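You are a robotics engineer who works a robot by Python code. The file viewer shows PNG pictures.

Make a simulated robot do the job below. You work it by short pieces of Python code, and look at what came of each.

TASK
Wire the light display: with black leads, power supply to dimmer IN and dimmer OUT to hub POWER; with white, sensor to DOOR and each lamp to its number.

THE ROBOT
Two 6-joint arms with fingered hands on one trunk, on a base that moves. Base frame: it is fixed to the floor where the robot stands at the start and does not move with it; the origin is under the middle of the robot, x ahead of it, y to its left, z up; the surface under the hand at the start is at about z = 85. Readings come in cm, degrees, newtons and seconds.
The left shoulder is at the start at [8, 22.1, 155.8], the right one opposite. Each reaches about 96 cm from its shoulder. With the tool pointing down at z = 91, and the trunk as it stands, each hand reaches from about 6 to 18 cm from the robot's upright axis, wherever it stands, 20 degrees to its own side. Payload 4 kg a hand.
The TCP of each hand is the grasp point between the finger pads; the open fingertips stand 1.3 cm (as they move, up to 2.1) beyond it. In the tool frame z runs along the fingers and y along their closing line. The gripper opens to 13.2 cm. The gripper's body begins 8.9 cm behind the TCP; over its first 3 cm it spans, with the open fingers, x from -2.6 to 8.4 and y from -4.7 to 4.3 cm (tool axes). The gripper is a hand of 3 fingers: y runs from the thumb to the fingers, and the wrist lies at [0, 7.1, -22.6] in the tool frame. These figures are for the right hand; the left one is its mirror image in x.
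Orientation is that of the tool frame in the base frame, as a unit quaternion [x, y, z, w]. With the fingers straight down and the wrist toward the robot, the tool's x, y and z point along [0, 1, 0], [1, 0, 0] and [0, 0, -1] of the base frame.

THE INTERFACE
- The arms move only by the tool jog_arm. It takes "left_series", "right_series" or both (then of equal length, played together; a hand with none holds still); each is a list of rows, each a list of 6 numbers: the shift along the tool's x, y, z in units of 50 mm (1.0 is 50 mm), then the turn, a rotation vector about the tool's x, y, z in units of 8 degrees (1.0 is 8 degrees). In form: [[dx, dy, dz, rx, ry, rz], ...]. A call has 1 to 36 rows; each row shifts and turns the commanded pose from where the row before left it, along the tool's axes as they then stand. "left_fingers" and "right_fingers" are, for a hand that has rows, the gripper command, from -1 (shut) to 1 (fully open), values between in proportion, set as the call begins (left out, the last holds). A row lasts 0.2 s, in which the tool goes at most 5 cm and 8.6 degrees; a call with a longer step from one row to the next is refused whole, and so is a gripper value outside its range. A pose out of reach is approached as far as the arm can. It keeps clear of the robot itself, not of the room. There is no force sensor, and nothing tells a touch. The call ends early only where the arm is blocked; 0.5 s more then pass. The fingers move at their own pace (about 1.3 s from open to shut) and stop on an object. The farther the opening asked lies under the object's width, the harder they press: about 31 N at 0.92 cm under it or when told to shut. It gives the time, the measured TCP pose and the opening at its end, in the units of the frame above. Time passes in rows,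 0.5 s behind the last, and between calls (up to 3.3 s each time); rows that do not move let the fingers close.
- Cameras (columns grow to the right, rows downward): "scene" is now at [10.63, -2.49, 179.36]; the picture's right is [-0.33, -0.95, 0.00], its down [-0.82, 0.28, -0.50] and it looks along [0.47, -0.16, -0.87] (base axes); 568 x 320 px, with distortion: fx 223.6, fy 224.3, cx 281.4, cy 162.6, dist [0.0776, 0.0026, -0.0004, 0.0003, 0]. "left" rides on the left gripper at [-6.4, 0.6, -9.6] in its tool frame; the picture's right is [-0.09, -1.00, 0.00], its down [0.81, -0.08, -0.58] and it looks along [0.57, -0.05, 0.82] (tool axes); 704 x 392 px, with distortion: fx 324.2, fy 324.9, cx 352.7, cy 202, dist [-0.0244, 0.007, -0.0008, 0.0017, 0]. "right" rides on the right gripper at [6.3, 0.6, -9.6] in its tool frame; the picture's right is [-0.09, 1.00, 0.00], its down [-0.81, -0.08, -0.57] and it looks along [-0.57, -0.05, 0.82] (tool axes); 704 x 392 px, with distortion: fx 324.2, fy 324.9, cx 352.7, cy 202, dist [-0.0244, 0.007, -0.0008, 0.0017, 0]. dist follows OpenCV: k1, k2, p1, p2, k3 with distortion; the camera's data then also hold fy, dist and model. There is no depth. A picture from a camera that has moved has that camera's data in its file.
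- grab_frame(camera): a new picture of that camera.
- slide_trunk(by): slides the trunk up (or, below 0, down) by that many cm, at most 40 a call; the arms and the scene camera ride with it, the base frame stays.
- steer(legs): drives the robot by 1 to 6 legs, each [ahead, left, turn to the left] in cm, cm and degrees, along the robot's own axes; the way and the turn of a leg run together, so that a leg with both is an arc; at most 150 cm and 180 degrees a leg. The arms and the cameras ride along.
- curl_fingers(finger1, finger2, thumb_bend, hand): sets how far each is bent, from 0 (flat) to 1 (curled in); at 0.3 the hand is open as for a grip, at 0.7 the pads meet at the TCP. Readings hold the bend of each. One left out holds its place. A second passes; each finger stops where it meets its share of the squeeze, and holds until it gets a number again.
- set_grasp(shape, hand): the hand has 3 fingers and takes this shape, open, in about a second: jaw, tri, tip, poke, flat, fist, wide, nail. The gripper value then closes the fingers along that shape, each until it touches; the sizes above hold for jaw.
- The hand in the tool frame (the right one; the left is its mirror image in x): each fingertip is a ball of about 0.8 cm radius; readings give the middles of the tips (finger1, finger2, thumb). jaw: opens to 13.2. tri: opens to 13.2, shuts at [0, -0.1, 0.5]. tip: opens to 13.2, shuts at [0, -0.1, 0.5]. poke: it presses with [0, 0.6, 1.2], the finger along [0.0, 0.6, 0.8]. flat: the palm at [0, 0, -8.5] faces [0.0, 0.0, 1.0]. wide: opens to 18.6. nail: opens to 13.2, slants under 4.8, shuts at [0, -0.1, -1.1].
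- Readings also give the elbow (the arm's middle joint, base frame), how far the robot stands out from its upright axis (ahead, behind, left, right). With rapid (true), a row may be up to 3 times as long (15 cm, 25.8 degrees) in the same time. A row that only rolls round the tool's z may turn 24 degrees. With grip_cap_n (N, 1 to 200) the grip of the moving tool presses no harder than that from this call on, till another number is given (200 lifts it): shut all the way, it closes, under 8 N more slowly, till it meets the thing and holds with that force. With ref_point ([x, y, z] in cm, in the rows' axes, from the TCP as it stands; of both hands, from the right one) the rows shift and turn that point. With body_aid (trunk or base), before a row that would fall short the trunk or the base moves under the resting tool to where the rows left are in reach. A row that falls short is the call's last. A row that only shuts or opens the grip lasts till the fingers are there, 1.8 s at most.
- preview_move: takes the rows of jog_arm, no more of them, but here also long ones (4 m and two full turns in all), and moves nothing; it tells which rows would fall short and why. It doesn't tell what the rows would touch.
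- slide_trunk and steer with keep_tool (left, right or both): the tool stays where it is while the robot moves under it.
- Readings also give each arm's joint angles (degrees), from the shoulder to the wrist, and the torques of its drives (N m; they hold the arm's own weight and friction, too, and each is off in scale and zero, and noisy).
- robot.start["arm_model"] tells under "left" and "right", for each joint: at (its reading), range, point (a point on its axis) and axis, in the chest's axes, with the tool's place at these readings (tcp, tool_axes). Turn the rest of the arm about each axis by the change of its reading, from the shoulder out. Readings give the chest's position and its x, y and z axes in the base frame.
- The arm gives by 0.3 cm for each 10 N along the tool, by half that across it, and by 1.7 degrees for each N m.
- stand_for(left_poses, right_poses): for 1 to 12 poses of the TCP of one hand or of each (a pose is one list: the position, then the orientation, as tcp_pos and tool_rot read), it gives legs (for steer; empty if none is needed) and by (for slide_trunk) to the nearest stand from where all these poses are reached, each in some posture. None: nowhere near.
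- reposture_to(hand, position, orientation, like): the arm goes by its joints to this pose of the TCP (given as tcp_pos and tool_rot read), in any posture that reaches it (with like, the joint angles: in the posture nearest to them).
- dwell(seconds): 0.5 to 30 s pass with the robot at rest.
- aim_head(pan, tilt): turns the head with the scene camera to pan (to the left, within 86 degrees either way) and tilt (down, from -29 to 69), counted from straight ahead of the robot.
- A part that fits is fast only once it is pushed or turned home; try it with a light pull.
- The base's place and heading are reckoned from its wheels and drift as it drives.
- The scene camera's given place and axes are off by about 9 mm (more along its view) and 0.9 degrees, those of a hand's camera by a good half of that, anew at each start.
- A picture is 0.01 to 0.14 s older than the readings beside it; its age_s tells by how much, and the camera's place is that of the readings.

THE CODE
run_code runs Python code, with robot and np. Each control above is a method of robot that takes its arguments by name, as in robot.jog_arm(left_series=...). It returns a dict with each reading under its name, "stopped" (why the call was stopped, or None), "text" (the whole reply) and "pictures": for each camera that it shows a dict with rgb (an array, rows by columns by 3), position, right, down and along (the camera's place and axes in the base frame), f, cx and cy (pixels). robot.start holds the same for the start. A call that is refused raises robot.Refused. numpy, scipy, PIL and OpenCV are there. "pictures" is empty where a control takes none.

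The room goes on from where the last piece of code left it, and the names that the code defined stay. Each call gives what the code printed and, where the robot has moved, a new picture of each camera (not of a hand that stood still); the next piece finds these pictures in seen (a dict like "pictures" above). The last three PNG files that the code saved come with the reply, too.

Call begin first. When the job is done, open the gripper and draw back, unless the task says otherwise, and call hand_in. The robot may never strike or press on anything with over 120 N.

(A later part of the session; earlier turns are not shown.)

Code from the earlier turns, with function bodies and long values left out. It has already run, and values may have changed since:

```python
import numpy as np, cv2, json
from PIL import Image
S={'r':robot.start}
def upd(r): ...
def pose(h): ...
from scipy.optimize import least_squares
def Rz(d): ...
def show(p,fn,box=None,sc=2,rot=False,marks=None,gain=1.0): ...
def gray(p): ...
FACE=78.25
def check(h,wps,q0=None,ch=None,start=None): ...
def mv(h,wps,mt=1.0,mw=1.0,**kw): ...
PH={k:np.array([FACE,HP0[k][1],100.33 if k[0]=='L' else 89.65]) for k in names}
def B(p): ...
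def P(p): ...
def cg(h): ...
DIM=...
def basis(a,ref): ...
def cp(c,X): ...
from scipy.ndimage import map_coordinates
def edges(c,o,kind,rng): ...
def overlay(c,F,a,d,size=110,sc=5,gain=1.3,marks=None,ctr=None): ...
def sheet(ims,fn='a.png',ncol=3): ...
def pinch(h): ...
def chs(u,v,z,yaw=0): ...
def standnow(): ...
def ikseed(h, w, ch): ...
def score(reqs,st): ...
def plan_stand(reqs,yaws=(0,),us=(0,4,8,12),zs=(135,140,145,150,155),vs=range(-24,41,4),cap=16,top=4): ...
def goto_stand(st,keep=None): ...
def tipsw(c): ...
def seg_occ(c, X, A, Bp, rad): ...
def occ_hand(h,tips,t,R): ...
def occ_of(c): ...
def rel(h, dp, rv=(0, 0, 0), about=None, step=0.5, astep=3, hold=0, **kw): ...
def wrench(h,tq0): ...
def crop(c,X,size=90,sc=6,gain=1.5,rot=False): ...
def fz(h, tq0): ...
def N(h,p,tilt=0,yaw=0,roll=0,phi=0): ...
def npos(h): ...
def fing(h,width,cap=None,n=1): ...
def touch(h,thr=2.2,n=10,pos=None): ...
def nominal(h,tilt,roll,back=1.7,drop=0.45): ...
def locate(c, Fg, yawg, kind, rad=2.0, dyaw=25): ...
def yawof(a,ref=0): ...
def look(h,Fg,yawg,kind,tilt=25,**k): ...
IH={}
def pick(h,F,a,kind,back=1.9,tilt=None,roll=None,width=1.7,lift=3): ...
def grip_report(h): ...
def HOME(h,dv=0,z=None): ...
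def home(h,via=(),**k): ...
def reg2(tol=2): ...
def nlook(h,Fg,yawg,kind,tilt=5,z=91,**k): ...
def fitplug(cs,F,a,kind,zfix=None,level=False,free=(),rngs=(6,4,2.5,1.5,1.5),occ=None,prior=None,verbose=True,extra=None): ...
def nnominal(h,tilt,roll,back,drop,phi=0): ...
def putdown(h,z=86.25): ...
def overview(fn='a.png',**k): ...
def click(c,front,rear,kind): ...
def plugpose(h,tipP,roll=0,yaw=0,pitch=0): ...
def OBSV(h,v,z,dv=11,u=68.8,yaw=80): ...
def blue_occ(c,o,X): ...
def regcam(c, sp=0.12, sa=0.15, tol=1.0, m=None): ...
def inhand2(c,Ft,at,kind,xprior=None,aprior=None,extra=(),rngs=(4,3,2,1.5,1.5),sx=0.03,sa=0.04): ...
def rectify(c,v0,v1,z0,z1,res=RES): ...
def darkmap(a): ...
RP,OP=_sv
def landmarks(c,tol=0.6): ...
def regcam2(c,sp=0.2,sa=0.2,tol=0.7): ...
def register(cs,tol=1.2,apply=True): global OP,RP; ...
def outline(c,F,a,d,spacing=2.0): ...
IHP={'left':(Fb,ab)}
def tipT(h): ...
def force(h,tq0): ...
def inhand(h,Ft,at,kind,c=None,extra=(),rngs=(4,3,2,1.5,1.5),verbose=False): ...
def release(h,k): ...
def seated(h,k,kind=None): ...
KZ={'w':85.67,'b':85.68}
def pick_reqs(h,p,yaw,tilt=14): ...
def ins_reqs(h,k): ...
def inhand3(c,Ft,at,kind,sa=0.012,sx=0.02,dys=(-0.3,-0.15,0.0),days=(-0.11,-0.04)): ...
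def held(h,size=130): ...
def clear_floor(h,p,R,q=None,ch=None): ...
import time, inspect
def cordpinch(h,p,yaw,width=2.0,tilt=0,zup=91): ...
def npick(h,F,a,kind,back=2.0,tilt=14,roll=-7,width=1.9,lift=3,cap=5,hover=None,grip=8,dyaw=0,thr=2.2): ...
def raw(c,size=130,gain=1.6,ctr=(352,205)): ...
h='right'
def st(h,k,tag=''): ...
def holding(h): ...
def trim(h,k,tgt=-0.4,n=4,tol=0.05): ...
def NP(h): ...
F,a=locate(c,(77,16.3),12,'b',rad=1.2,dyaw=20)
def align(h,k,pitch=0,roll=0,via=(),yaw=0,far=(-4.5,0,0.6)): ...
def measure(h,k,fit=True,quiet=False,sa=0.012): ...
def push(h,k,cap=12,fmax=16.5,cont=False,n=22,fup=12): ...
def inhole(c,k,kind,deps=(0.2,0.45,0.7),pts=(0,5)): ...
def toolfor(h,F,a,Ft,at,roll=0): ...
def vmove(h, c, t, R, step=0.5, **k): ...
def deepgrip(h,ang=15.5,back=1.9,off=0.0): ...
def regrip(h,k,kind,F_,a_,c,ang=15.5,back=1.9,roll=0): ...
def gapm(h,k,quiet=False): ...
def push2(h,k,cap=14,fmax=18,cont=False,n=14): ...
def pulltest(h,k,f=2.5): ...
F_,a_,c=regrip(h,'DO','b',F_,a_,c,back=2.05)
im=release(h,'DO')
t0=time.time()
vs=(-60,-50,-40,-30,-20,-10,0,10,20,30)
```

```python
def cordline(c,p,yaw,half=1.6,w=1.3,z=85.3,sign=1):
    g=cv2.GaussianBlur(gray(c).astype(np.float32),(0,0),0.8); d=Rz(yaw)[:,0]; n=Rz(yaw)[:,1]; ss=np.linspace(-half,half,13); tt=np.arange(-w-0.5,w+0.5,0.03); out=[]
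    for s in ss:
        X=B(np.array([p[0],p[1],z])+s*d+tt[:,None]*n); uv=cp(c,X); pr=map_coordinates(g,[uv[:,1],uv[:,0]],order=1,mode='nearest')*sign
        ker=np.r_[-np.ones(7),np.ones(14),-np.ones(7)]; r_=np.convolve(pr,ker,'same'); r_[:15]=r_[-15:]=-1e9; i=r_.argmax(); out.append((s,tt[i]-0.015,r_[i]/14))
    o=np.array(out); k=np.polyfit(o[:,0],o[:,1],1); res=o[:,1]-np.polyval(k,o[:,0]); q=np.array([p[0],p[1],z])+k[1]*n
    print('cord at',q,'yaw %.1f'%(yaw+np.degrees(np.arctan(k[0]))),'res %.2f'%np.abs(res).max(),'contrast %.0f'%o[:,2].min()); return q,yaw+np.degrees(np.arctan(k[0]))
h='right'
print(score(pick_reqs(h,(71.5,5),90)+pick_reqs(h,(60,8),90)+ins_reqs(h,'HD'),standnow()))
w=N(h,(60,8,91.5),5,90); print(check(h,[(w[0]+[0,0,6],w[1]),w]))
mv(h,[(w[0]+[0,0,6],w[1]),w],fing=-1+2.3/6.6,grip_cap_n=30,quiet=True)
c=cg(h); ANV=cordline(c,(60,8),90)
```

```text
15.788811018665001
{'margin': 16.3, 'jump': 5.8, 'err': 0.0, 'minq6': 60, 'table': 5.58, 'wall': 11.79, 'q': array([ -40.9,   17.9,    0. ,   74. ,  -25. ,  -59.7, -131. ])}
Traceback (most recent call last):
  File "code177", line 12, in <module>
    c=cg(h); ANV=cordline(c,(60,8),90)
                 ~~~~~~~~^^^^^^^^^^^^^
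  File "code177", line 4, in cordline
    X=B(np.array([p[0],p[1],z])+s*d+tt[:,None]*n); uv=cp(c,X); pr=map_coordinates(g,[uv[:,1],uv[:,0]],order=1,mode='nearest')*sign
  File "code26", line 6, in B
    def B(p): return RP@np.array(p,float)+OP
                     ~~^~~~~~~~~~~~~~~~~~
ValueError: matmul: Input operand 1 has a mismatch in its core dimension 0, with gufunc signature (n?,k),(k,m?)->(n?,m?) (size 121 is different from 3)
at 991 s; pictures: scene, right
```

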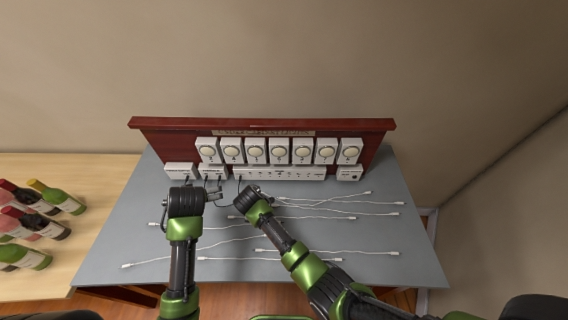

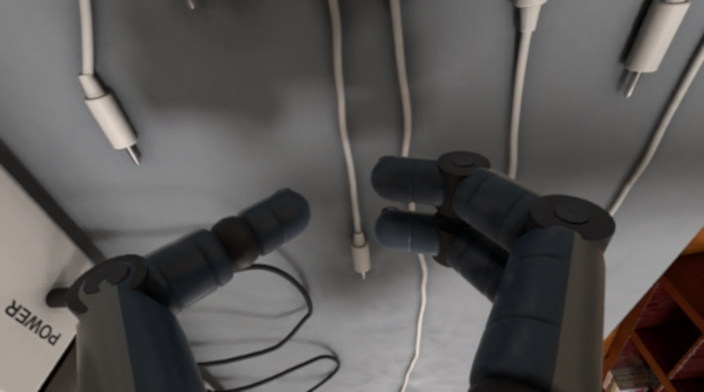

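```python
def B(p): return np.array(p,float)@RP.T+OP
home('left',dv=12)
mv(h,[N(h,(60,-10,91.5),5,90)],quiet=True)
c=cg(h); ANV=cordline(c,(59.7,-10),90); im0=c['rgb'].copy()
F,a,c=nlook(h,(71.5,7.0),90,'w',tilt=5,rad=1.5,dyaw=20)
sheet([overlay(c,F,a,DIM['w'],size=110,sc=392/110,gain=1.2),im0],'a.png',2)
```

```text
cord at [ 59.72 -10.    85.3 ] yaw 86.9 res 0.08 contrast 12
Traceback (most recent call last):
  File "code178", line 5, in <module>
    F,a,c=nlook(h,(71.5,7.0),90,'w',tilt=5,rad=1.5,dyaw=20)
          ~~~~~^^^^^^^^^^^^^^^^^^^^^^^^^^^^^^^^^^^^^^^^^^^^
  File "code51", line 7, in nlook
    mv(h,[(w[0]+[0,0,4],w[1]),w] if np.linalg.norm(pose(h)[0][:2]-w[0][:2])>6 else [w],fing=-1+2.3/6.6,quiet=True,grip_cap_n=30); c=cg(h); F,a=locate(c,Fg,yawg,kind,**k)
    ~~^^^^^^^^^^^^^^^^^^^^^^^^^^^^^^^^^^^^^^^^^^^^^^^^^^^^^^^^^^^^^^^^^^^^^^^^^^^^^^^^^^^^^^^^^^^^^^^^^^^^^^^^^^^^^^^^^^^^^^^^^^
  File "code24", line 32, in mv
    if c['margin']<1 or c['err']>0.1 or c['jump']>35 or c['table']<mt or c['wall']<mw: raise RuntimeError('path check failed %s'%c)
                                                                                       ^^^^^^^^^^^^^^^^^^^^^^^^^^^^^^^^^^^^^^^^^^^^
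RuntimeError: path check failed {'margin': 19.2, 'jump': 7.1, 'err': 0.0, 'minq6': 47, 'table': 5.04, 'wall': 0.39, 'q': array([ -31.2,   33.7,    0. ,   48.6,  -21.8,  -47. , -137.3])}
at 994 s; pictures: scene, right, left
```

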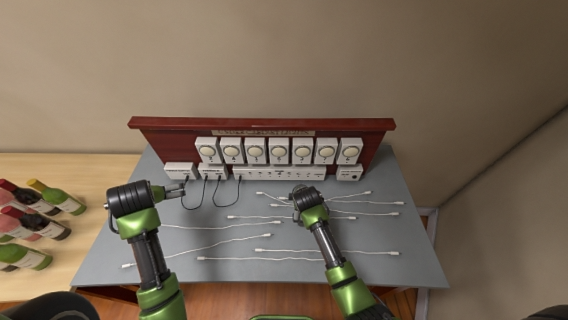

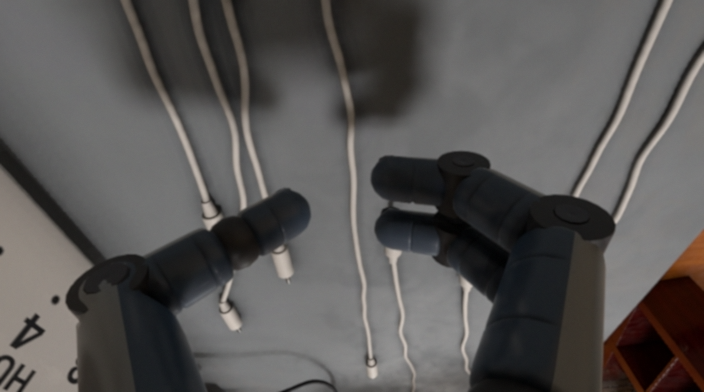

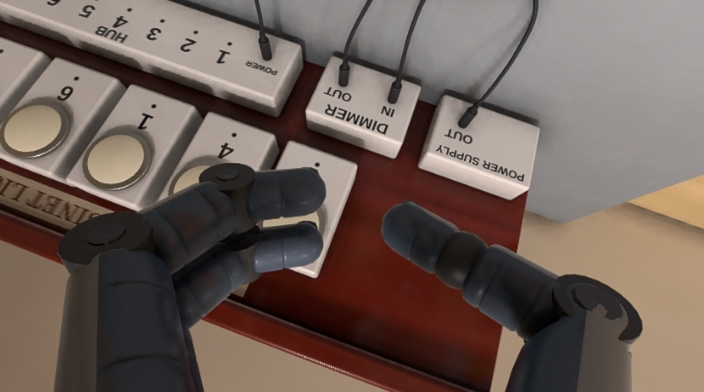

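```python
def nlook(h,Fg,yawg,kind,tilt=5,z=91,roll=0,off=(0,0),hy=0,**k):
    if S['r'][h+'_shape']!='nail': upd(robot.set_grasp(shape='nail',hand=h))
    w=N(h,np.array([Fg[0]+off[0],Fg[1]+off[1],z])-2.0*Rz(yawg)[:,0],tilt,yawg+hy,roll); p0=pose(h)[0]
    mv(h,[(w[0]+[0,0,max(4,min(8,p0[2]-w[0][2]))],w[1]),w] if np.linalg.norm(p0[:2]-w[0][:2])>6 else [w],fing=-1+2.3/6.6,quiet=True,grip_cap_n=30,mw=0.5); c=cg(h); F,a=locate(c,Fg,yawg,kind,**k)
    return F,a,c
F,a,c=nlook(h,(71.5,7.0),90,'w',tilt=5,rad=1.5,dyaw=20,off=(-1.2,0),hy=-8)
sheet([overlay(c,F,a,DIM['w'],size=110,sc=4,gain=1.2)],'a.png',2)
g=P(F-a*1.9); yw=yawof(a,60)
for dy in (0,-5,-10): print(dy,check(h,[N(h,(g[0],g[1],88.3),3,yw+dy,0),N(h,(g[0],g[1],86),3,yw+dy,0)]))
```

```text
fit inliers [(69, 99)] bias [-0.15] 
located [71.5   7.75 85.67] yaw 89.6 score 0.24
0 {'margin': -1.7, 'jump': 15.4, 'err': 0.0, 'minq6': 33, 'table': 0.09, 'wall': 0.41, 'q': array([ -32.5,   44.1,    0. ,   20.3,  -34.8,  -33.1, -121.9])}
-5 {'margin': -9.9, 'jump': 21.7, 'err': 0.04, 'minq6': 33, 'table': 0.09, 'wall': 0.44, 'q': array([ -33.1,   48.2,    0. ,   12.1,  -42.2,  -32.9, -110. ])}
-10 {'margin': -14.3, 'jump': 23.7, 'err': 0.33, 'minq6': 34, 'table': 0.09, 'wall': 0.51, 'q': array([ -33.6,   50.4,    0. ,    7.7,  -46.5,  -34.3, -101.4])}
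at 997 s; pictures: scene, right, a.png
```

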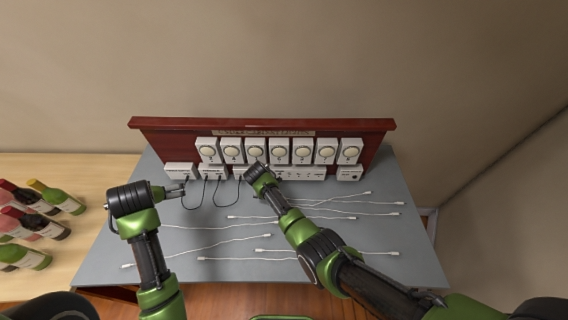

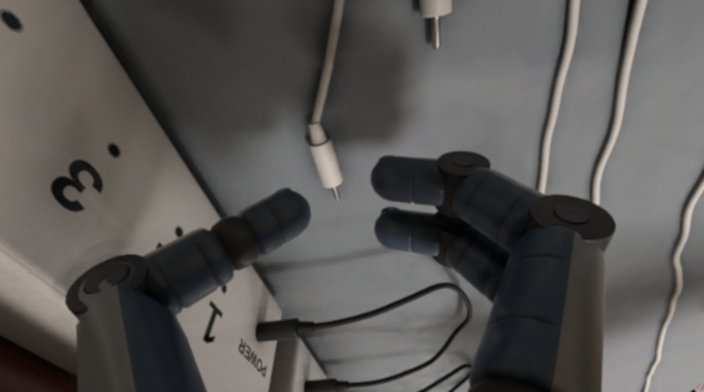

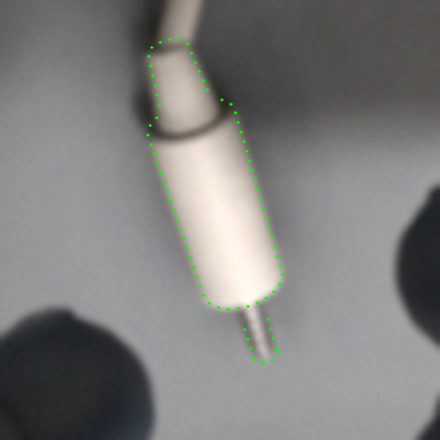

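```python
upd(robot.slide_trunk(by=-5,keep_tool='right')); print(standnow(),npos(h),npos('left'))
c=cg(h); F,a=locate(c,P(F),90,'w',rad=0.6,dyaw=5); g=P(F-a*1.9); yw=yawof(a,60)
print(check(h,[N(h,(g[0],g[1],88.3),4,yw,0),N(h,(g[0],g[1],86),4,yw,0)]))
im=npick(h,F,a,'w',back=1.95,tilt=4,roll=0,width=1.8,thr=2.5,cap=5,lift=2.0)
sheet([raw(S['pre'],gain=1.1),raw(S['closed'],gain=1.1),im],'a.png',3)
```

```text
[  8.    -4.14 144.95  -0.21] [70.18  5.07 91.04] [ 57.71  31.79 105.27]
fit inliers [(66, 98)] bias [-0.14] 
located [71.51  7.75 85.67] yaw 89.4 score 0.24
{'margin': 23.9, 'jump': 6.5, 'err': 0.0, 'minq6': 47, 'table': 0.06, 'wall': 0.4, 'q': array([ -32.2,   35. ,    0. ,   45.9,  -24.3,  -46.9, -134.6])}
touch 7 [71.28  5.86 85.95] 3.4
pre [-1.92  0.19 -0.78] closed [-1.93 -0.   -0.59] [-1.   -0.06  0.08] [(48, 121)] z 85.88 [[1.2, 1.3, -1.12], [-1.25, 1.14, -1.09], [0.05, -1.06, -1.27]]
lifted [-1.94 -0.1  -0.56] [-0.99 -0.07  0.1 ] [(40, 120)] [[1.27, 1.23, -1.06], [-1.23, 1.22, -1.0], [-0.05, -0.98, -1.37]]
at 1008 s; pictures: scene, right, left, a.png
```

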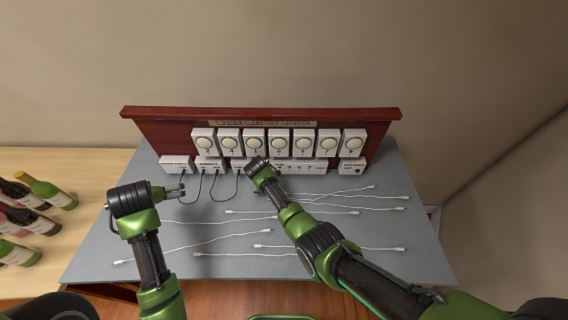

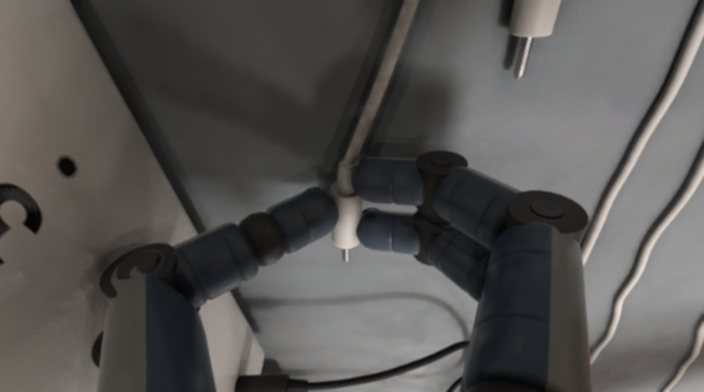

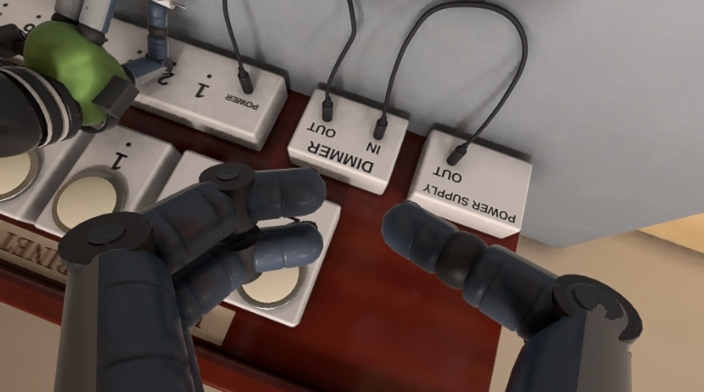

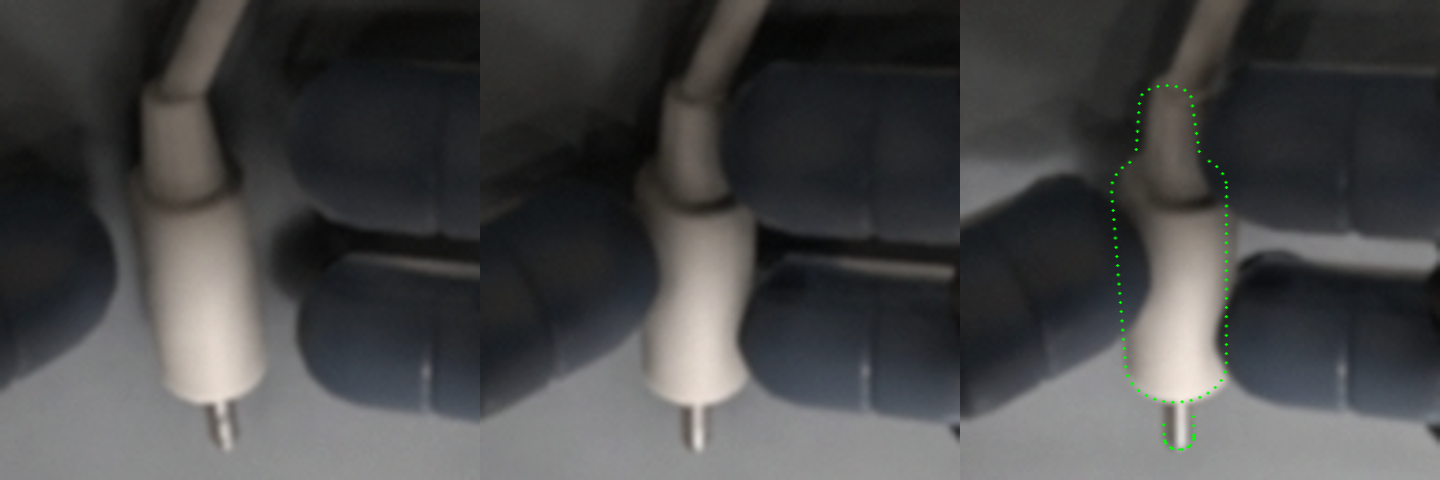

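```python
def anvpose(h,anv,z,tilt=15.5,roll=-5):
    q,yw=anv; Ft,at,_=IH[h]; mid=Ft+at*(-1.5)
    p_,R_=N(h,(q[0],q[1],z),tilt,yw,roll); yw2=yw-(yawof(R_@at,yw)-yw)
    p_,R_=N(h,(q[0],q[1],z),tilt,yw2,roll); m=P(p_+R_@mid); return (p_+RP@np.array([q[0]-m[0],q[1]-m[1],0]),R_)
w=[N(h,(69,4,90.5),6,90),anvpose(h,ANV,91),anvpose(h,ANV,88.2)]
print(check(h,w+[anvpose(h,ANV,86.1)]))
mv(h,w,step=1.2,astep=3,quiet=True)
im=held(h); c=cg(h); q,yw=ANV
im2=show(c,None,box=(252,20,452,290),sc=3,gain=1.2,marks=cp(c,B(q+np.arange(-4,4.1,1)[:,None]*Rz(yw)[:,0])))
Image.fromarray(im2).save('b.png'); sheet([im],'a.png',1)
```

```text
{'margin': 8.9, 'jump': 8.4, 'err': 0.0, 'minq6': 54, 'table': 0.01, 'wall': 1.55, 'q': array([ -14.1,    3.6,    0. ,   91.7,    5.6,  -58.1, -163.1])}
held [-1.94 -0.11 -0.55] [-0.99 -0.05  0.12] [(37, 118)] tips [[1.27, 1.23, -1.06], [-1.2, 1.1, -0.94], [-0.05, -1.05, -1.41]]
at 1013 s; pictures: scene, right, b.png, a.png
```

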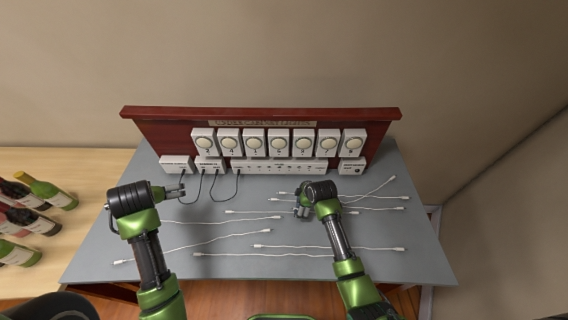

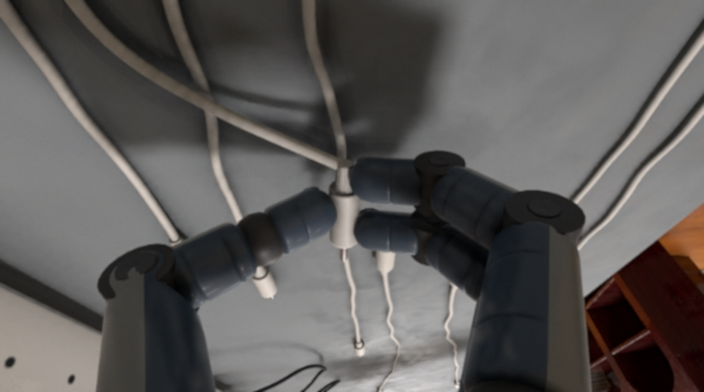

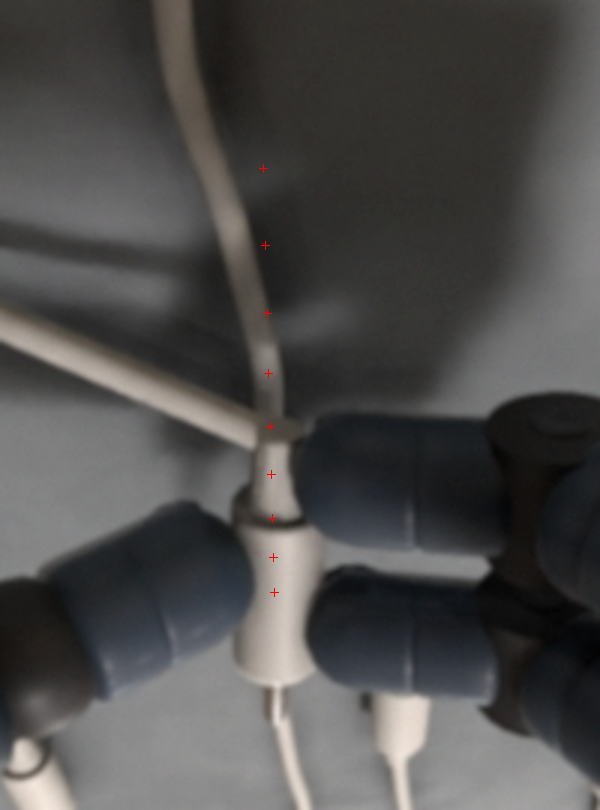

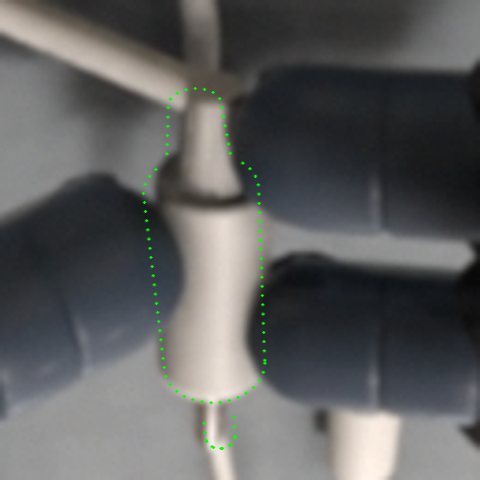

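```python
rel(h,(0,0,86.9-npos(h)[2]),step=0.5); rel(h,(0,0,-0.15)); tq0=np.array(S['r'][h+'_joint torques']); ims=[]; capd=False
for k in range(12):
    rel(h,(0,0,-0.12)); f_=fz(h,tq0)
    if f_>1.5 and not capd: fing(h,0,cap=2); capd=True; f_=fz(h,tq0)
    c=cg(h); z=P(c['t']+c['R']@NP(h))[2]; print('z %.2f F %.1f'%(z,f_),capd,S['r'][h+'_fingertips']); ims.append(raw(c,gain=1.2,size=110))
    if f_>7: break
sheet(ims[-8:],'a.png',4)
```

```text
z 86.64 F 0.2 False [[1.27, 1.23, -1.06], [-1.18, 1.09, -1.11], [-0.05, -1.05, -1.41]]
z 86.56 F 0.1 False [[1.27, 1.23, -1.06], [-1.18, 1.09, -1.11], [-0.05, -1.05, -1.41]]
z 86.57 F -0.3 False [[1.27, 1.23, -1.06], [-1.18, 1.09, -1.11], [-0.05, -1.05, -1.41]]
z 86.37 F 0.7 False [[1.27, 1.23, -1.06], [-1.18, 1.09, -1.11], [-0.05, -1.05, -1.41]]
z 86.36 F 1.4 False [[1.27, 1.23, -1.06], [-1.18, 1.09, -1.11], [-0.05, -1.05, -1.41]]
z 86.17 F 3.3 True [[1.18, 1.21, -1.08], [-1.18, 1.27, -1.06], [-0.01, -1.04, -1.26]]
z 86.13 F 3.9 True [[1.18, 1.21, -1.08], [-1.18, 1.27, -1.06], [-0.11, -1.18, -1.08]]
z 86.19 F 5.4 True [[1.18, 1.21, -1.08], [-1.18, 1.27, -1.06], [0.05, -1.16, -1.25]]
z 86.22 F 7.4 True [[1.18, 1.21, -1.08], [-1.18, 1.27, -1.06], [0.05, -1.16, -1.25]]
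at 1021 s; pictures: scene, right, a.png
```

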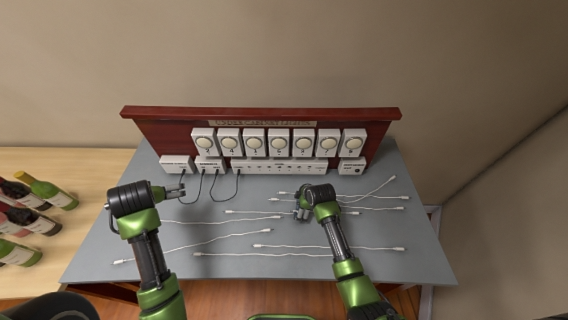

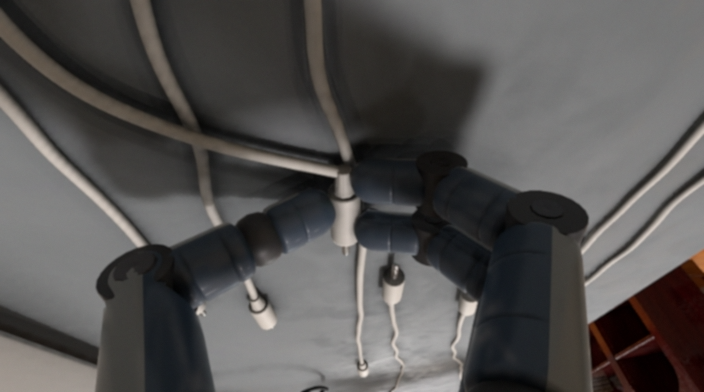

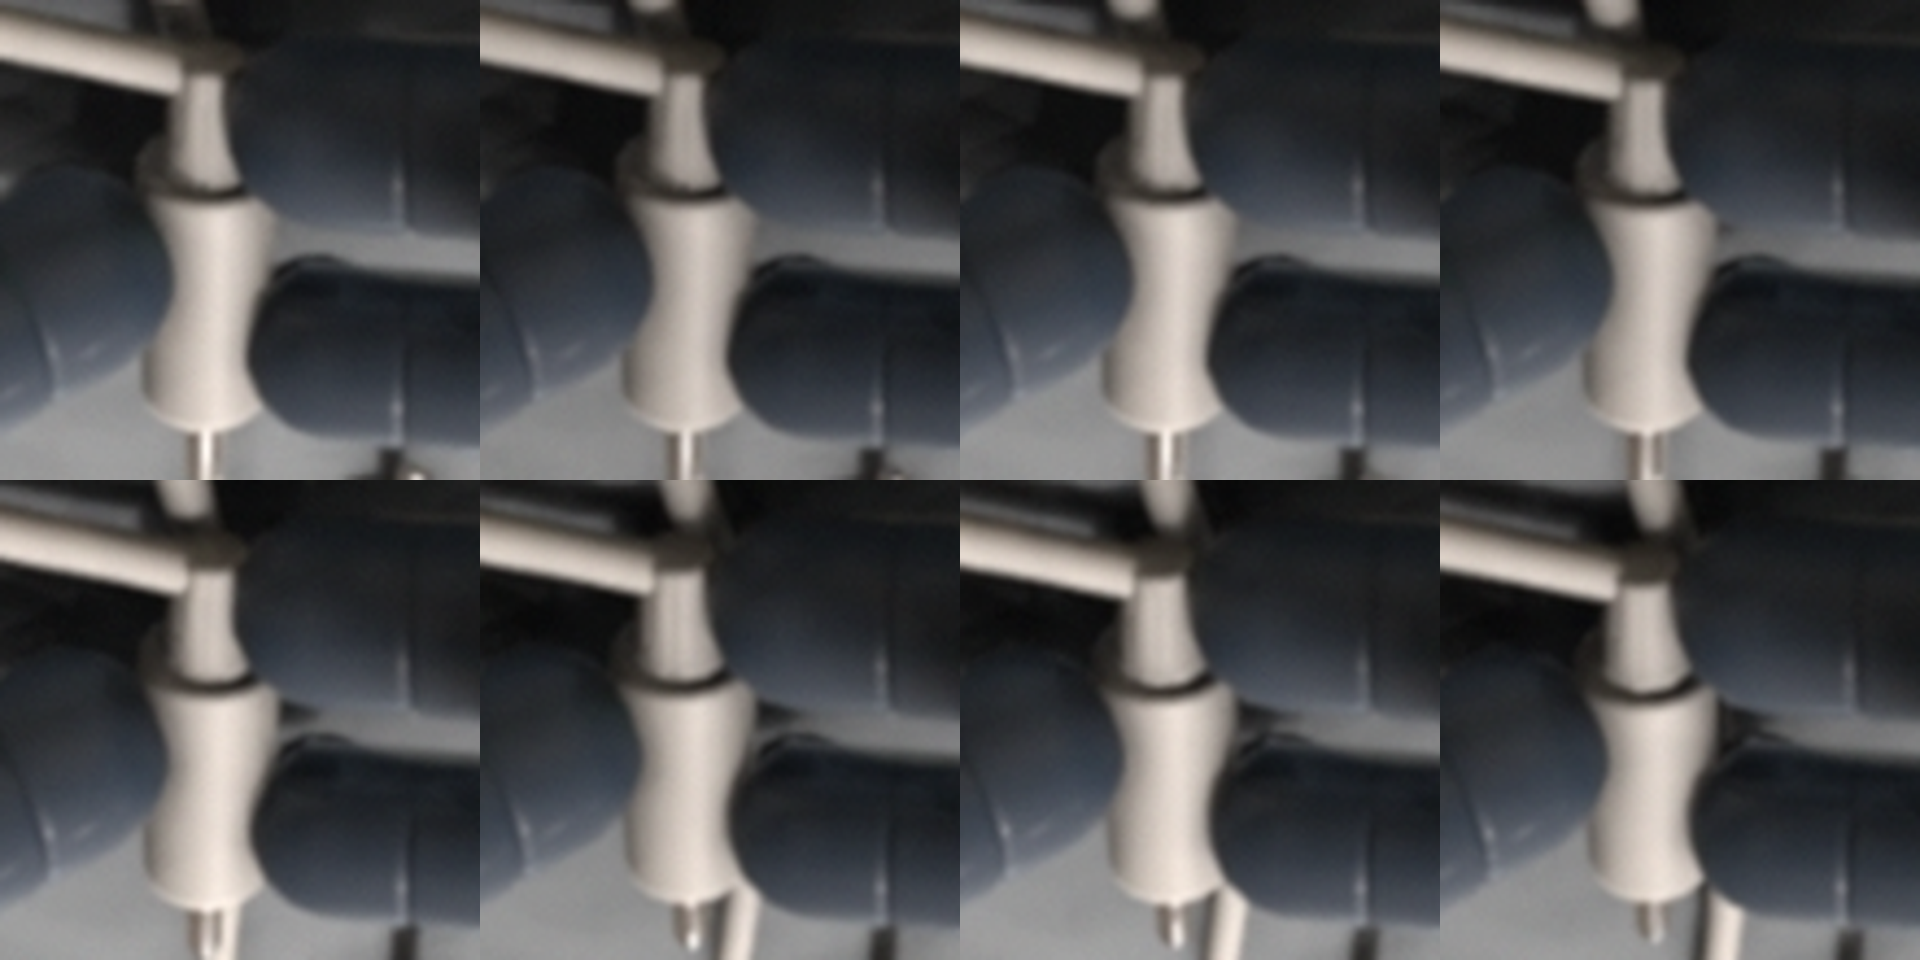

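```python
fing(h,0,cap=8); rel(h,(0,0,2.0),step=0.8)
print(DIM)
c=cg(h); at0=np.array([-0.96,-0.1,0.25]); at0/=np.linalg.norm(at0)
Ft,at,Fw,aw=inhand3(c,np.array([-1.85,-0.15,-0.35]),at0,'w',sa=0.05,sx=0.1); print(Ft,at,S['fit'],S['r'][h+'_fingertips'])
sheet([overlay(c,Fw,aw,DIM['w'],size=130,sc=6,gain=1.2,ctr=(352,205))],'a.png',1)
```

```text
{'w': {'L': 2.54, 'r': 0.562, 'pl': 1.4, 'pr': 0.175, 'sl': 1.02, 's0': 0.345, 's1': 0.24}, 'b': {'L': 2.54, 'r': 0.567, 'pl': 0.94, 'pr': 0.275, 'sl': 1.02, 's0': 0.38, 's1': 0.26}}
[-1.93 -0.06 -0.39] [-0.98 -0.04  0.2 ] [(31, 108)] [[1.22, 1.17, -1.11], [-1.18, 1.13, -1.03], [0.05, -1.02, -1.28]]
at 1023 s; pictures: scene, right, a.png
```

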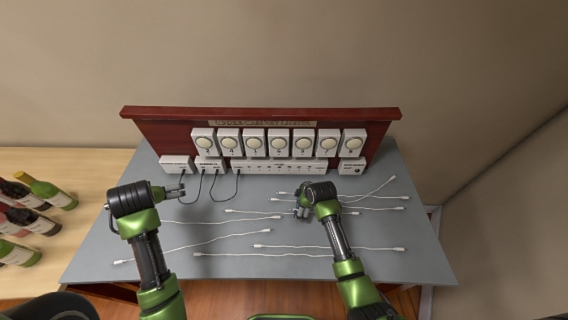

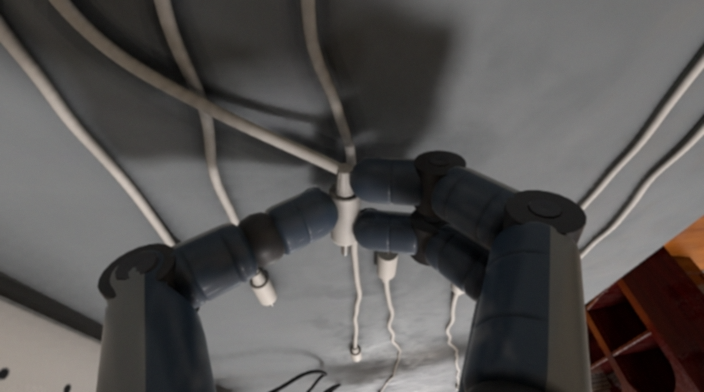

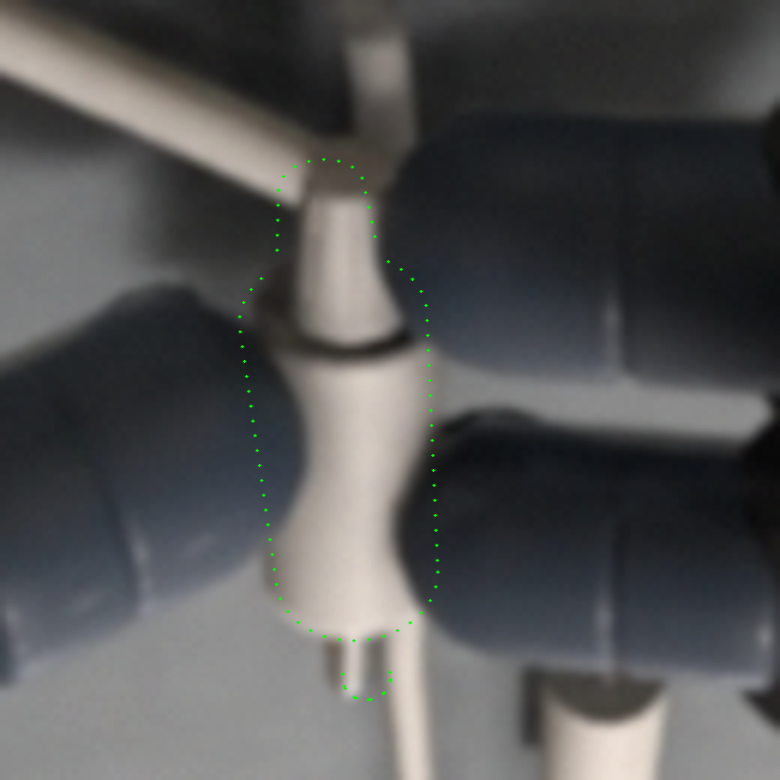

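```python
def wfeat(c,F,a):
    # rows: 3D point, 2D outward normal, polarity (1 bright inside, 0 either), group
    d=DIM['w']; e1,e2=basis(a,c['position']-F); pts=[];nx=[];pol=[];grp=[]
    def arc(s,r,ths,dirn,p,g):
        for t in np.radians(ths):
            X=F+s*a+r*(np.cos(t)*e1+np.sin(t)*e2); T=-np.sin(t)*e1+np.cos(t)*e2; pts.append(X); nx.append((T,dirn*a)); pol.append(p); grp.append(g)
    def side(ss,rs,sg,p,g):
        for s,r in zip(ss,rs): pts.append(F+s*a+sg*r*e2); nx.append((a,sg*e2)); pol.append(p); grp.append(g)
    arc(-d['L'],d['r'],np.arange(-56,57,8),-1,1,0)
    arc(0,d['r'],np.arange(-64,65,8),1,0,1)
    arc(-d['L']-d['sl'],d['s1'],np.arange(-45,46,22.5),-1,1,2)
    for sg in (-1,1):
        f=np.linspace(0.1,0.9,6); side(-d['L']-d['sl']*f,d['s0']+(d['s1']-d['s0'])*f,sg,1,3)
        side(np.linspace(-2.4,-0.05,16),[d['r']]*16,sg,0,4)
    pts=np.array(pts); uv=cp(c,pts); T=cp(c,pts+0.02*np.array([n[0] for n in nx]))-uv; O=cp(c,pts+0.02*np.array([n[1] for n in nx]))-uv
    n=np.c_[T[:,1],-T[:,0]]; n/=np.linalg.norm(n,axis=1)[:,None]; n*=np.sign((n*O).sum(1))[:,None]
    return pts,uv,n,np.array(pol),np.array(grp)
def drawW(c,F,a,size=110,sc=6,ctr=(348,213),gain=1.2,marks=None):
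    box=(int(ctr[0]-size/2),int(ctr[1]-size/2)); box=box+(box[0]+size,box[1]+size); im=show(c,None,box=box,sc=sc,gain=gain,marks=marks)
    pts,uv,n,pol,grp=wfeat(c,F,a); o=outline(c,F,a,DIM['w'],1.5); uv=np.vstack([uv,o[o[:,0]<2][:,3:5]])
    for x in uv: cv2.circle(im,tuple(np.round(((x-box[:2]+.5)*sc-.5)*8).astype(int).tolist()),7,(0,255,0),-1,cv2.LINE_AA,3)
    return im
at0=np.array([-0.97,-0.12,0.21]); at0/=np.linalg.norm(at0); Ft0=np.array([-1.92,-0.14,-0.37])
sheet([drawW(c,c['t']+c['R']@Ft0,c['R']@at0,sc=8)],'a.png',1)
```

```text
at 1023 s; pictures: a.png
```

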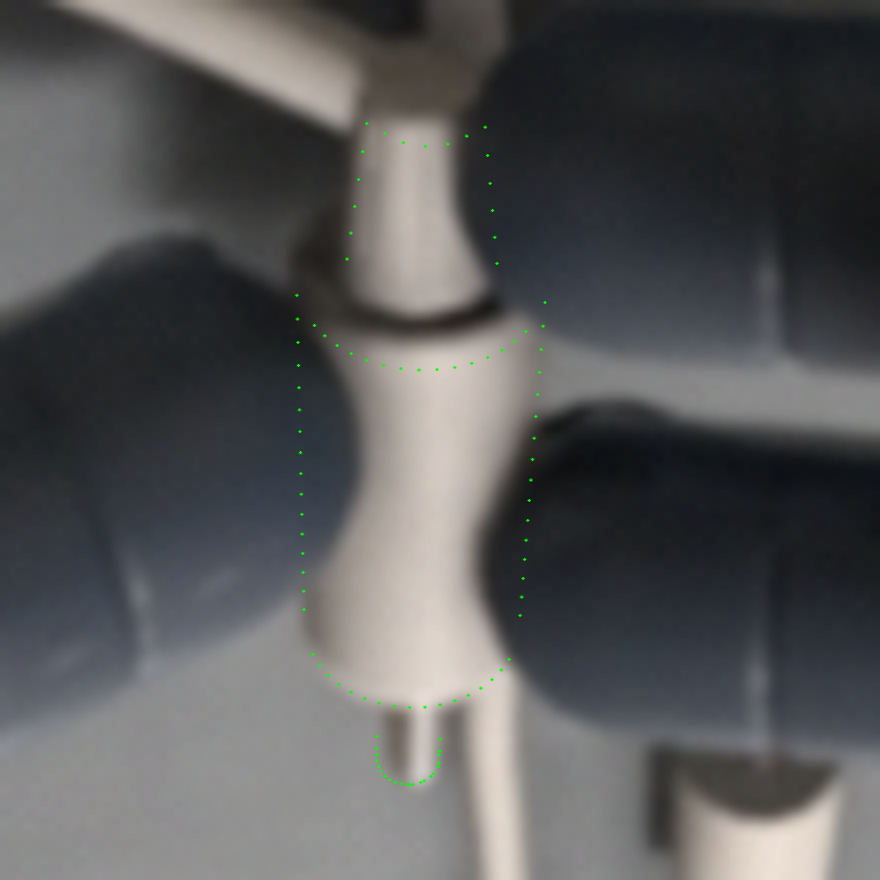

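```python
cpre=S['pre']; Fp,ap_,_=fitplug([cpre],F,a,'w',level=True,zfix=KZ['w'],occ=blue_occ,rngs=(6,4,3,2,1.5)); print(cpre['R'].T@(Fp-cpre['t']),cpre['R'].T@ap_)
sheet([drawW(cpre,Fp,ap_,sc=8,gain=1.3)],'a.png',1)
```

```text
fit inliers [(49, 123)] bias [-0.08] 
[-1.88 -0.1  -0.65] [-1.    0.03  0.07]
at 1023 s; pictures: a.png
```

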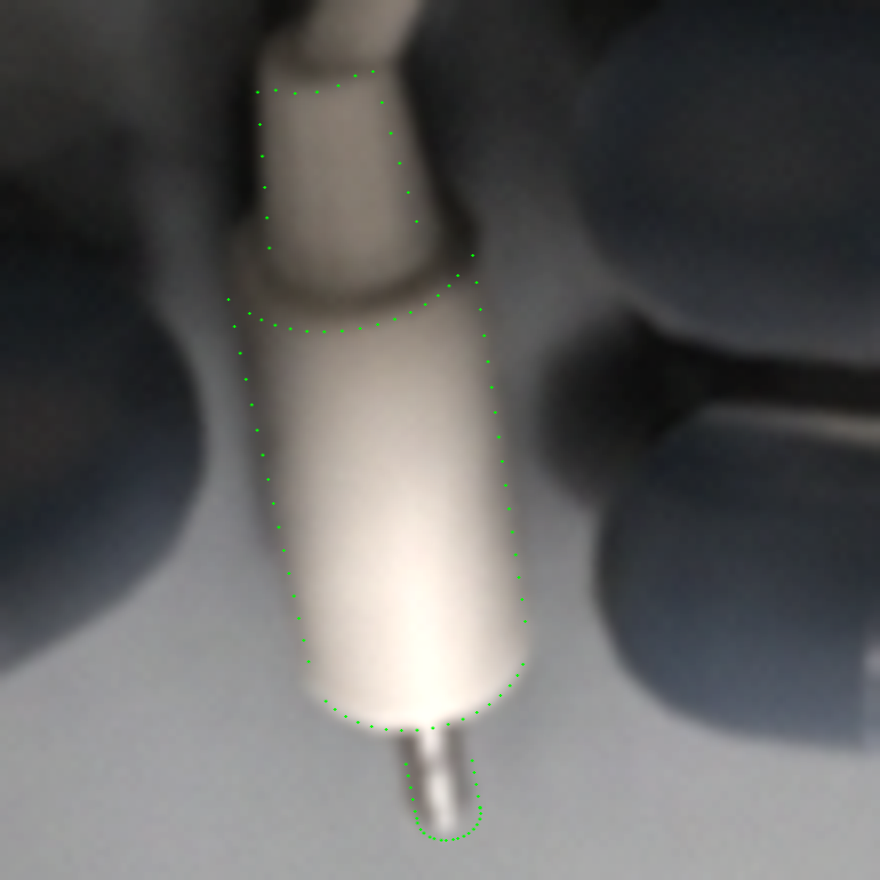

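```python
def wfeat(c,F,a):
    d=DIM['w']; e1,e2=basis(a,c['position']-F)
    if 'WSP' not in S:
        rows=[]  # s,r,theta,kind(0 arc,1 side),dir,pol,group
        for t in np.arange(-56,57,8): rows.append((-2.58,0.50,t,0,-1,1,0))
        for t in np.arange(-72,73,8): rows.append((0,d['r'],t,0,1,0,1))
        for t in np.arange(-40,41,20): rows.append((-3.61,0.22,t,0,-1,1,2))
        for sg in (-1,1):
            for f in np.linspace(0.1,0.9,6): rows.append((-d['L']-d['sl']*f,d['s0']+(d['s1']-d['s0'])*f,90*sg,1,sg,1,3))
            for s in np.linspace(-2.4,-0.05,16): rows.append((s,d['r'],87*sg,1,sg,0,4))
            for s in np.linspace(0.85,1.25,4): rows.append((s,0.16,90*sg,1,sg,0,5))
        for t in (-35,0,35): rows.append((1.36,0.11,t,0,1,0,6))
        S['WSP']=np.array(rows,float)
    W_=S['WSP']; t=np.radians(W_[:,2])[:,None]; rad=np.cos(t)*e1+np.sin(t)*e2; pts=F+W_[:,:1]*a+W_[:,1:2]*rad
    T=np.where(W_[:,3:4]==0,-np.sin(t)*e1+np.cos(t)*e2,a); O=np.where(W_[:,3:4]==0,W_[:,4:5]*a,rad)
    U=cp(c,np.vstack([pts,pts+0.02*T,pts+0.02*O])).reshape(3,-1,2); uv=U[0]; T=U[1]-uv; O=U[2]-uv
    n=np.c_[T[:,1],-T[:,0]]; n/=np.linalg.norm(n,axis=1)[:,None]; n*=np.sign((n*O).sum(1))[:,None]
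    return pts,uv,n,W_[:,5],W_[:,6].astype(int)
def fingocc(c,pts,m=0.1):
    if 't' not in c: return np.zeros(len(pts),bool)
    t,R=c['t'],c['R']; tips=np.array(c['state'][c['h']+'_fingertips']); hid=np.zeros(len(pts),bool)
    for i,sy in ((0,1),(1,1),(2,-1)):
        A=tips[i]; hid|=seg_occ(c,pts,t+R@A,t+R@(A+np.array([0,sy*2.2,-0.2 if i<2 else -1.0])),0.8+m)
    return hid
def wfit(c,F,a,prior=None,rngs=(3.5,2.5,1.5,1.5),nopin=False):
    if 'lg' not in c: c['lg']=cv2.GaussianBlur(gray(c).astype(np.float32),(0,0),0.6)
    F=np.array(F,float); a=a/np.linalg.norm(a)
    for rng in rngs:
        pts,uv,n,pol,grp=wfeat(c,F,a); ts=np.arange(-rng-1,rng+1.01,0.25); X=uv[:,None]+ts[None,:,None]*n[:,None]
        I=map_coordinates(c['lg'],[X[...,1],X[...,0]],order=1,mode='nearest'); D=I[:,4:]-I[:,:-4]; tt=ts[2:-2]
        Sx=np.where(pol[:,None]>0,-D,np.where(grp[:,None]==5,np.maximum(D,-0.3*D),np.maximum(-D,0.7*D))); j=(Sx*np.exp(-0.5*(tt/(rng*0.9))**2)).argmax(1); off=np.zeros(len(uv)); st=np.zeros(len(uv))
        for i,jj in enumerate(j):
            lo,hi=max(0,jj-4),min(len(tt),jj+5); w=np.maximum(Sx[i,lo:hi]-0.6*Sx[i,jj],0)
            if w.sum()>0 and 1<jj<len(tt)-2: off[i]=(w*tt[lo:hi]).sum()/w.sum(); st[i]=Sx[i,jj]
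        o=np.c_[np.zeros((len(uv),3)),uv,n]
        w=np.clip((st-2)/6,0,1)*~(fingocc(c,pts,0.04)|blue_occ(c,o,pts))*np.array([1.2,1,0.7,0.7,0.8,0.6*(not nopin)*(rng<3),0.6*(not nopin)*(rng<3)])[grp]; tg=uv+off[:,None]*n
        e1,e2=basis(a,np.array([0.01,0.02,1.])); sc=max(0.35,rng/4)
        def un(x): aa=a+x[3]*e1+x[4]*e2; return F+x[:3],aa/np.linalg.norm(aa)
        def raw_(x): return ((wfeat(c,*un(x))[1]-tg)*n).sum(1)
        def res(x):
            e=raw_(x); out=[w*np.sign(e)*sc*np.sqrt(np.log1p((e/sc)**2)),x*0.5]
            if prior: out.append(prior(*un(x)))
            return np.concatenate(out)
        s=least_squares(res,np.zeros(5),max_nfev=15); E=raw_(s.x); F,a=un(s.x)
    good=(w>0.3)&(np.abs(E)<0.7); S['fit']=[(int(good.sum()),int((w>0.3).sum()))]; S['grp']=np.bincount(grp[good],minlength=7).tolist()
    return F,a
def winhand(c,Ft,at,x0=None,a0=None,sx=0.02,sa=0.08,multi=False,**k):
    t,R=c['t'],c['R']; x0=Ft if x0 is None else x0; a0=at if a0 is None else a0
    prior=lambda F,a: [((R.T@(F-t))-x0)@at/sx*0.4,((R.T@a)-a0)[2]/sa*0.4]
    st=[(Ft,at)] if not multi else [(np.array([Ft[0],y,Ft[2]+dz]),np.array([at[0],ay,at[2]])) for y,ay in ((-0.05,-0.03),(-0.2,-0.12),(-0.05,-0.12),(-0.3,-0.18)) for dz in (0,0.12)]
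    best=None
    for F0,a_ in st:
        F,a=wfit(c,t+R@F0,R@a_,prior,**k)
        if best is None or S['fit'][0][0]>best[0][0][0]: best=(S['fit'],S['grp'],F,a)
    S['fit'],S['grp'],F,a=best; return R.T@(F-t),R.T@a,F,a
t0=time.time()
Fq,aq=wfit(cpre,Fp,ap_,prior=lambda F,a:[(F[2]-KZ['w'])*60]); print(P(Fq),aq@RP,S['fit'],S['grp'])
Ft,at,Fw,aw=winhand(c,Ft0,at0,x0=np.array([-1.9,-0.1,-0.45]),multi=True); print(Ft,at,S['fit'],S['grp'],time.time()-t0)
sheet([drawW(cpre,Fq,aq,sc=7),drawW(c,Fw,aw,sc=7)],'a.png',2)
```

```text
[71.41  7.72 85.67] [ 0.01  1.   -0.02] [(61, 90)] [13, 19, 5, 6, 12, 4, 2]
[-1.89 -0.14 -0.42] [-0.98 -0.12  0.19] [(45, 51)] [13, 12, 4, 5, 3, 7, 1] 2.0222184658050537
at 1023 s; pictures: a.png
```

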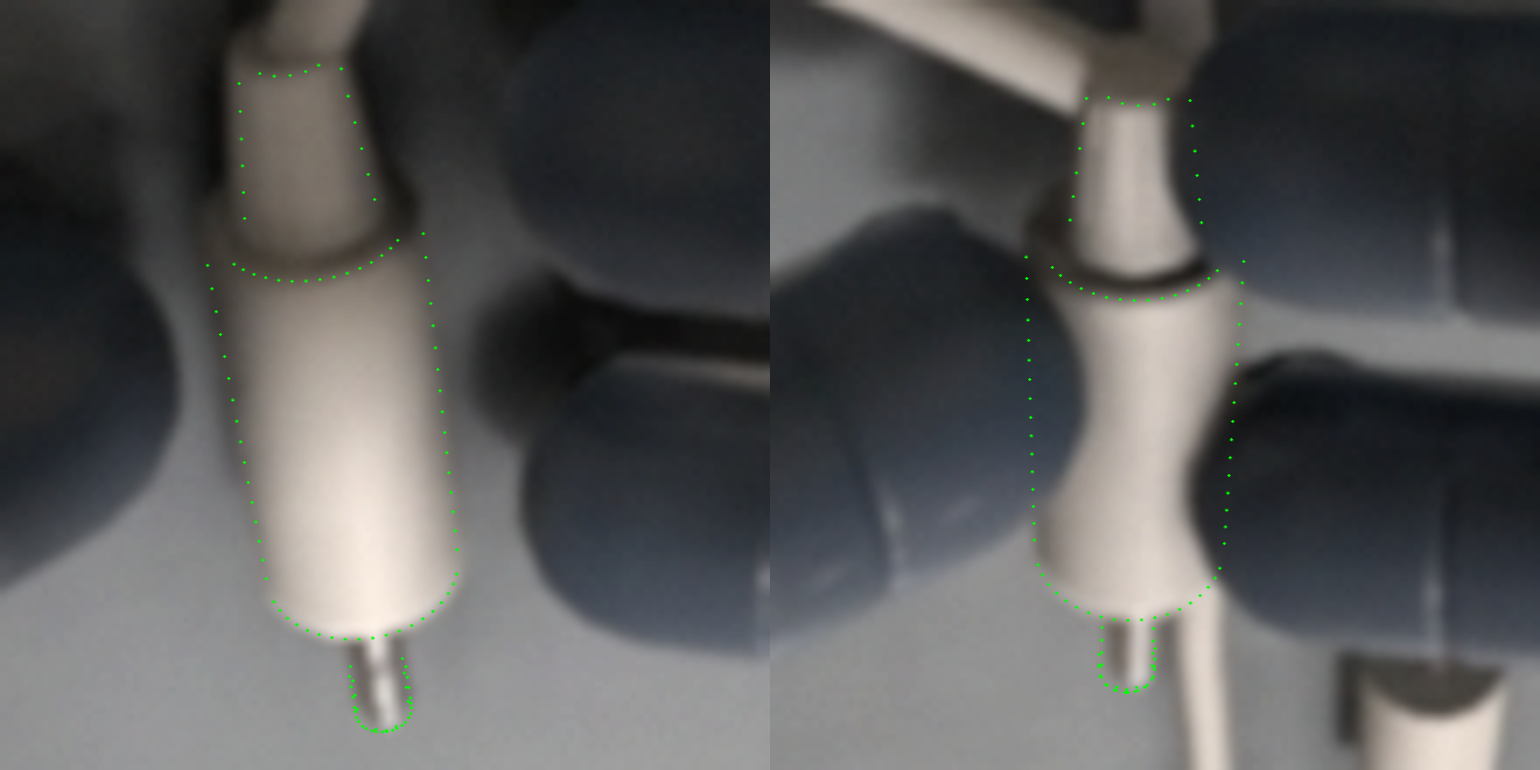

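```python
IH[h]=(Ft,at,'w'); IHP[h]=(Ft,at)
def ang(ax): return np.degrees(np.arctan2(ax[1],ax[0])),np.degrees(np.arcsin(ax[2]))
def held(h,multi=False,c=None):
    Ft,at,kind=IH[h]; c=c or cg(h); Ft2,at2,Fw,aw=winhand(c,Ft,at,x0=IHP[h][0],a0=IHP[h][1],multi=multi); print('held',Ft2,at2,S['fit'],S['grp'],'tips',S['r'][h+'_fingertips'])
    IH[h]=(Ft2,at2,kind); return drawW(c,Fw,aw,size=120,sc=4)
def measure(h,k,fit=True,quiet=False,sa=0.05,nopin=False):
    c=regcam2(cg(h)); Ft,at,kind=IH[h]
    if fit: Ft,at,Fw,aw=winhand(c,Ft,at,x0=IHP[h][0],a0=IHP[h][1],sa=sa,rngs=(3,2,1.5),nopin=nopin)
    tip=P(c['t']+c['R']@(Ft+at*1.4)); ax=(c['R']@at)@RP; e=tip-PH[k]
    if not quiet: print('tip-hole',e,'yaw %.1f pitch %.1f'%ang(ax),'Ft',Ft,at,S['fit'],S['grp'],'lm',len(c['m']),'rms %.2f'%c['rms'])
    im=drawW(c,c['t']+c['R']@Ft,c['R']@at,size=120,sc=4,ctr=(348,228),marks=cp(c,B(PH[k])),gain=1.4)
    return e,ax,im,c,(Ft,at)
def inhole(c,k,kind='w',deps=(0.3,0.6,0.9,1.3),pts=(0,5),a0=None,wa=8):
    best=None
    for dep in deps:
        for pt in pts:
            aa=RP@np.array([np.cos(np.radians(pt)),0,np.sin(np.radians(pt))]) if a0 is None else a0; F0=B(PH[k])-aa*(1.4-dep)
            F_,a_=wfit(c,F0,aa,nopin=True,prior=lambda F,a: np.r_[(P(F)+(a@RP)*((FACE-P(F)[0])/(a@RP)[0])-PH[k])[1:]*25,(a-aa)[2]*wa])
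            if best is None or S['fit'][0][0]>best[0][0][0]: best=(S['fit'],S['grp'],F_,a_)
    S['fit'],S['grp'],F_,a_=best; S['gap']=FACE-P(F_)[0]
    print('inhole gap %.2f'%S['gap'],'yaw %.1f pitch %.1f'%ang(a_@RP),S['fit'],S['grp'],'Ft',c['R'].T@(F_-c['t']),c['R'].T@a_,'lm',len(c.get('m',[]))); return F_,a_
via=[N(h,(61,-12,90),13,80,-4),N(h,(64,-16,91),13,45,-2)]
w=via+[plugpose(h,PH['HD']+[-4.5,0,0.6],0,0,2.5),plugpose(h,PH['HD']+[-1.8,0,0],0,0,2.5),plugpose(h,PH['HD']+[0.6,0,0],0,0,2.5)]
print(check(h,w))
mv(h,w[:-1],step=1.0,astep=3,mw=0.2,quiet=True)
e,ax,im,c,ih=measure(h,'HD'); sheet([im],'a.png',1)
```

```text
{'margin': 16.0, 'jump': 8.0, 'err': 0.0, 'minq6': 62, 'table': 2.82, 'wall': 0.24, 'q': array([-12.7,  28.9,   0. ,  61.7, -41.7, -84.2, -77.3])}
tip-hole [-1.77  0.25  0.2 ] yaw -0.4 pitch 2.0 Ft [-1.88 -0.12 -0.35] [-0.97 -0.12  0.2 ] [(28, 31)] [9, 13, 0, 0, 6, 0, 0] lm 11 rms 0.11
at 1030 s; pictures: scene, right, a.png
```

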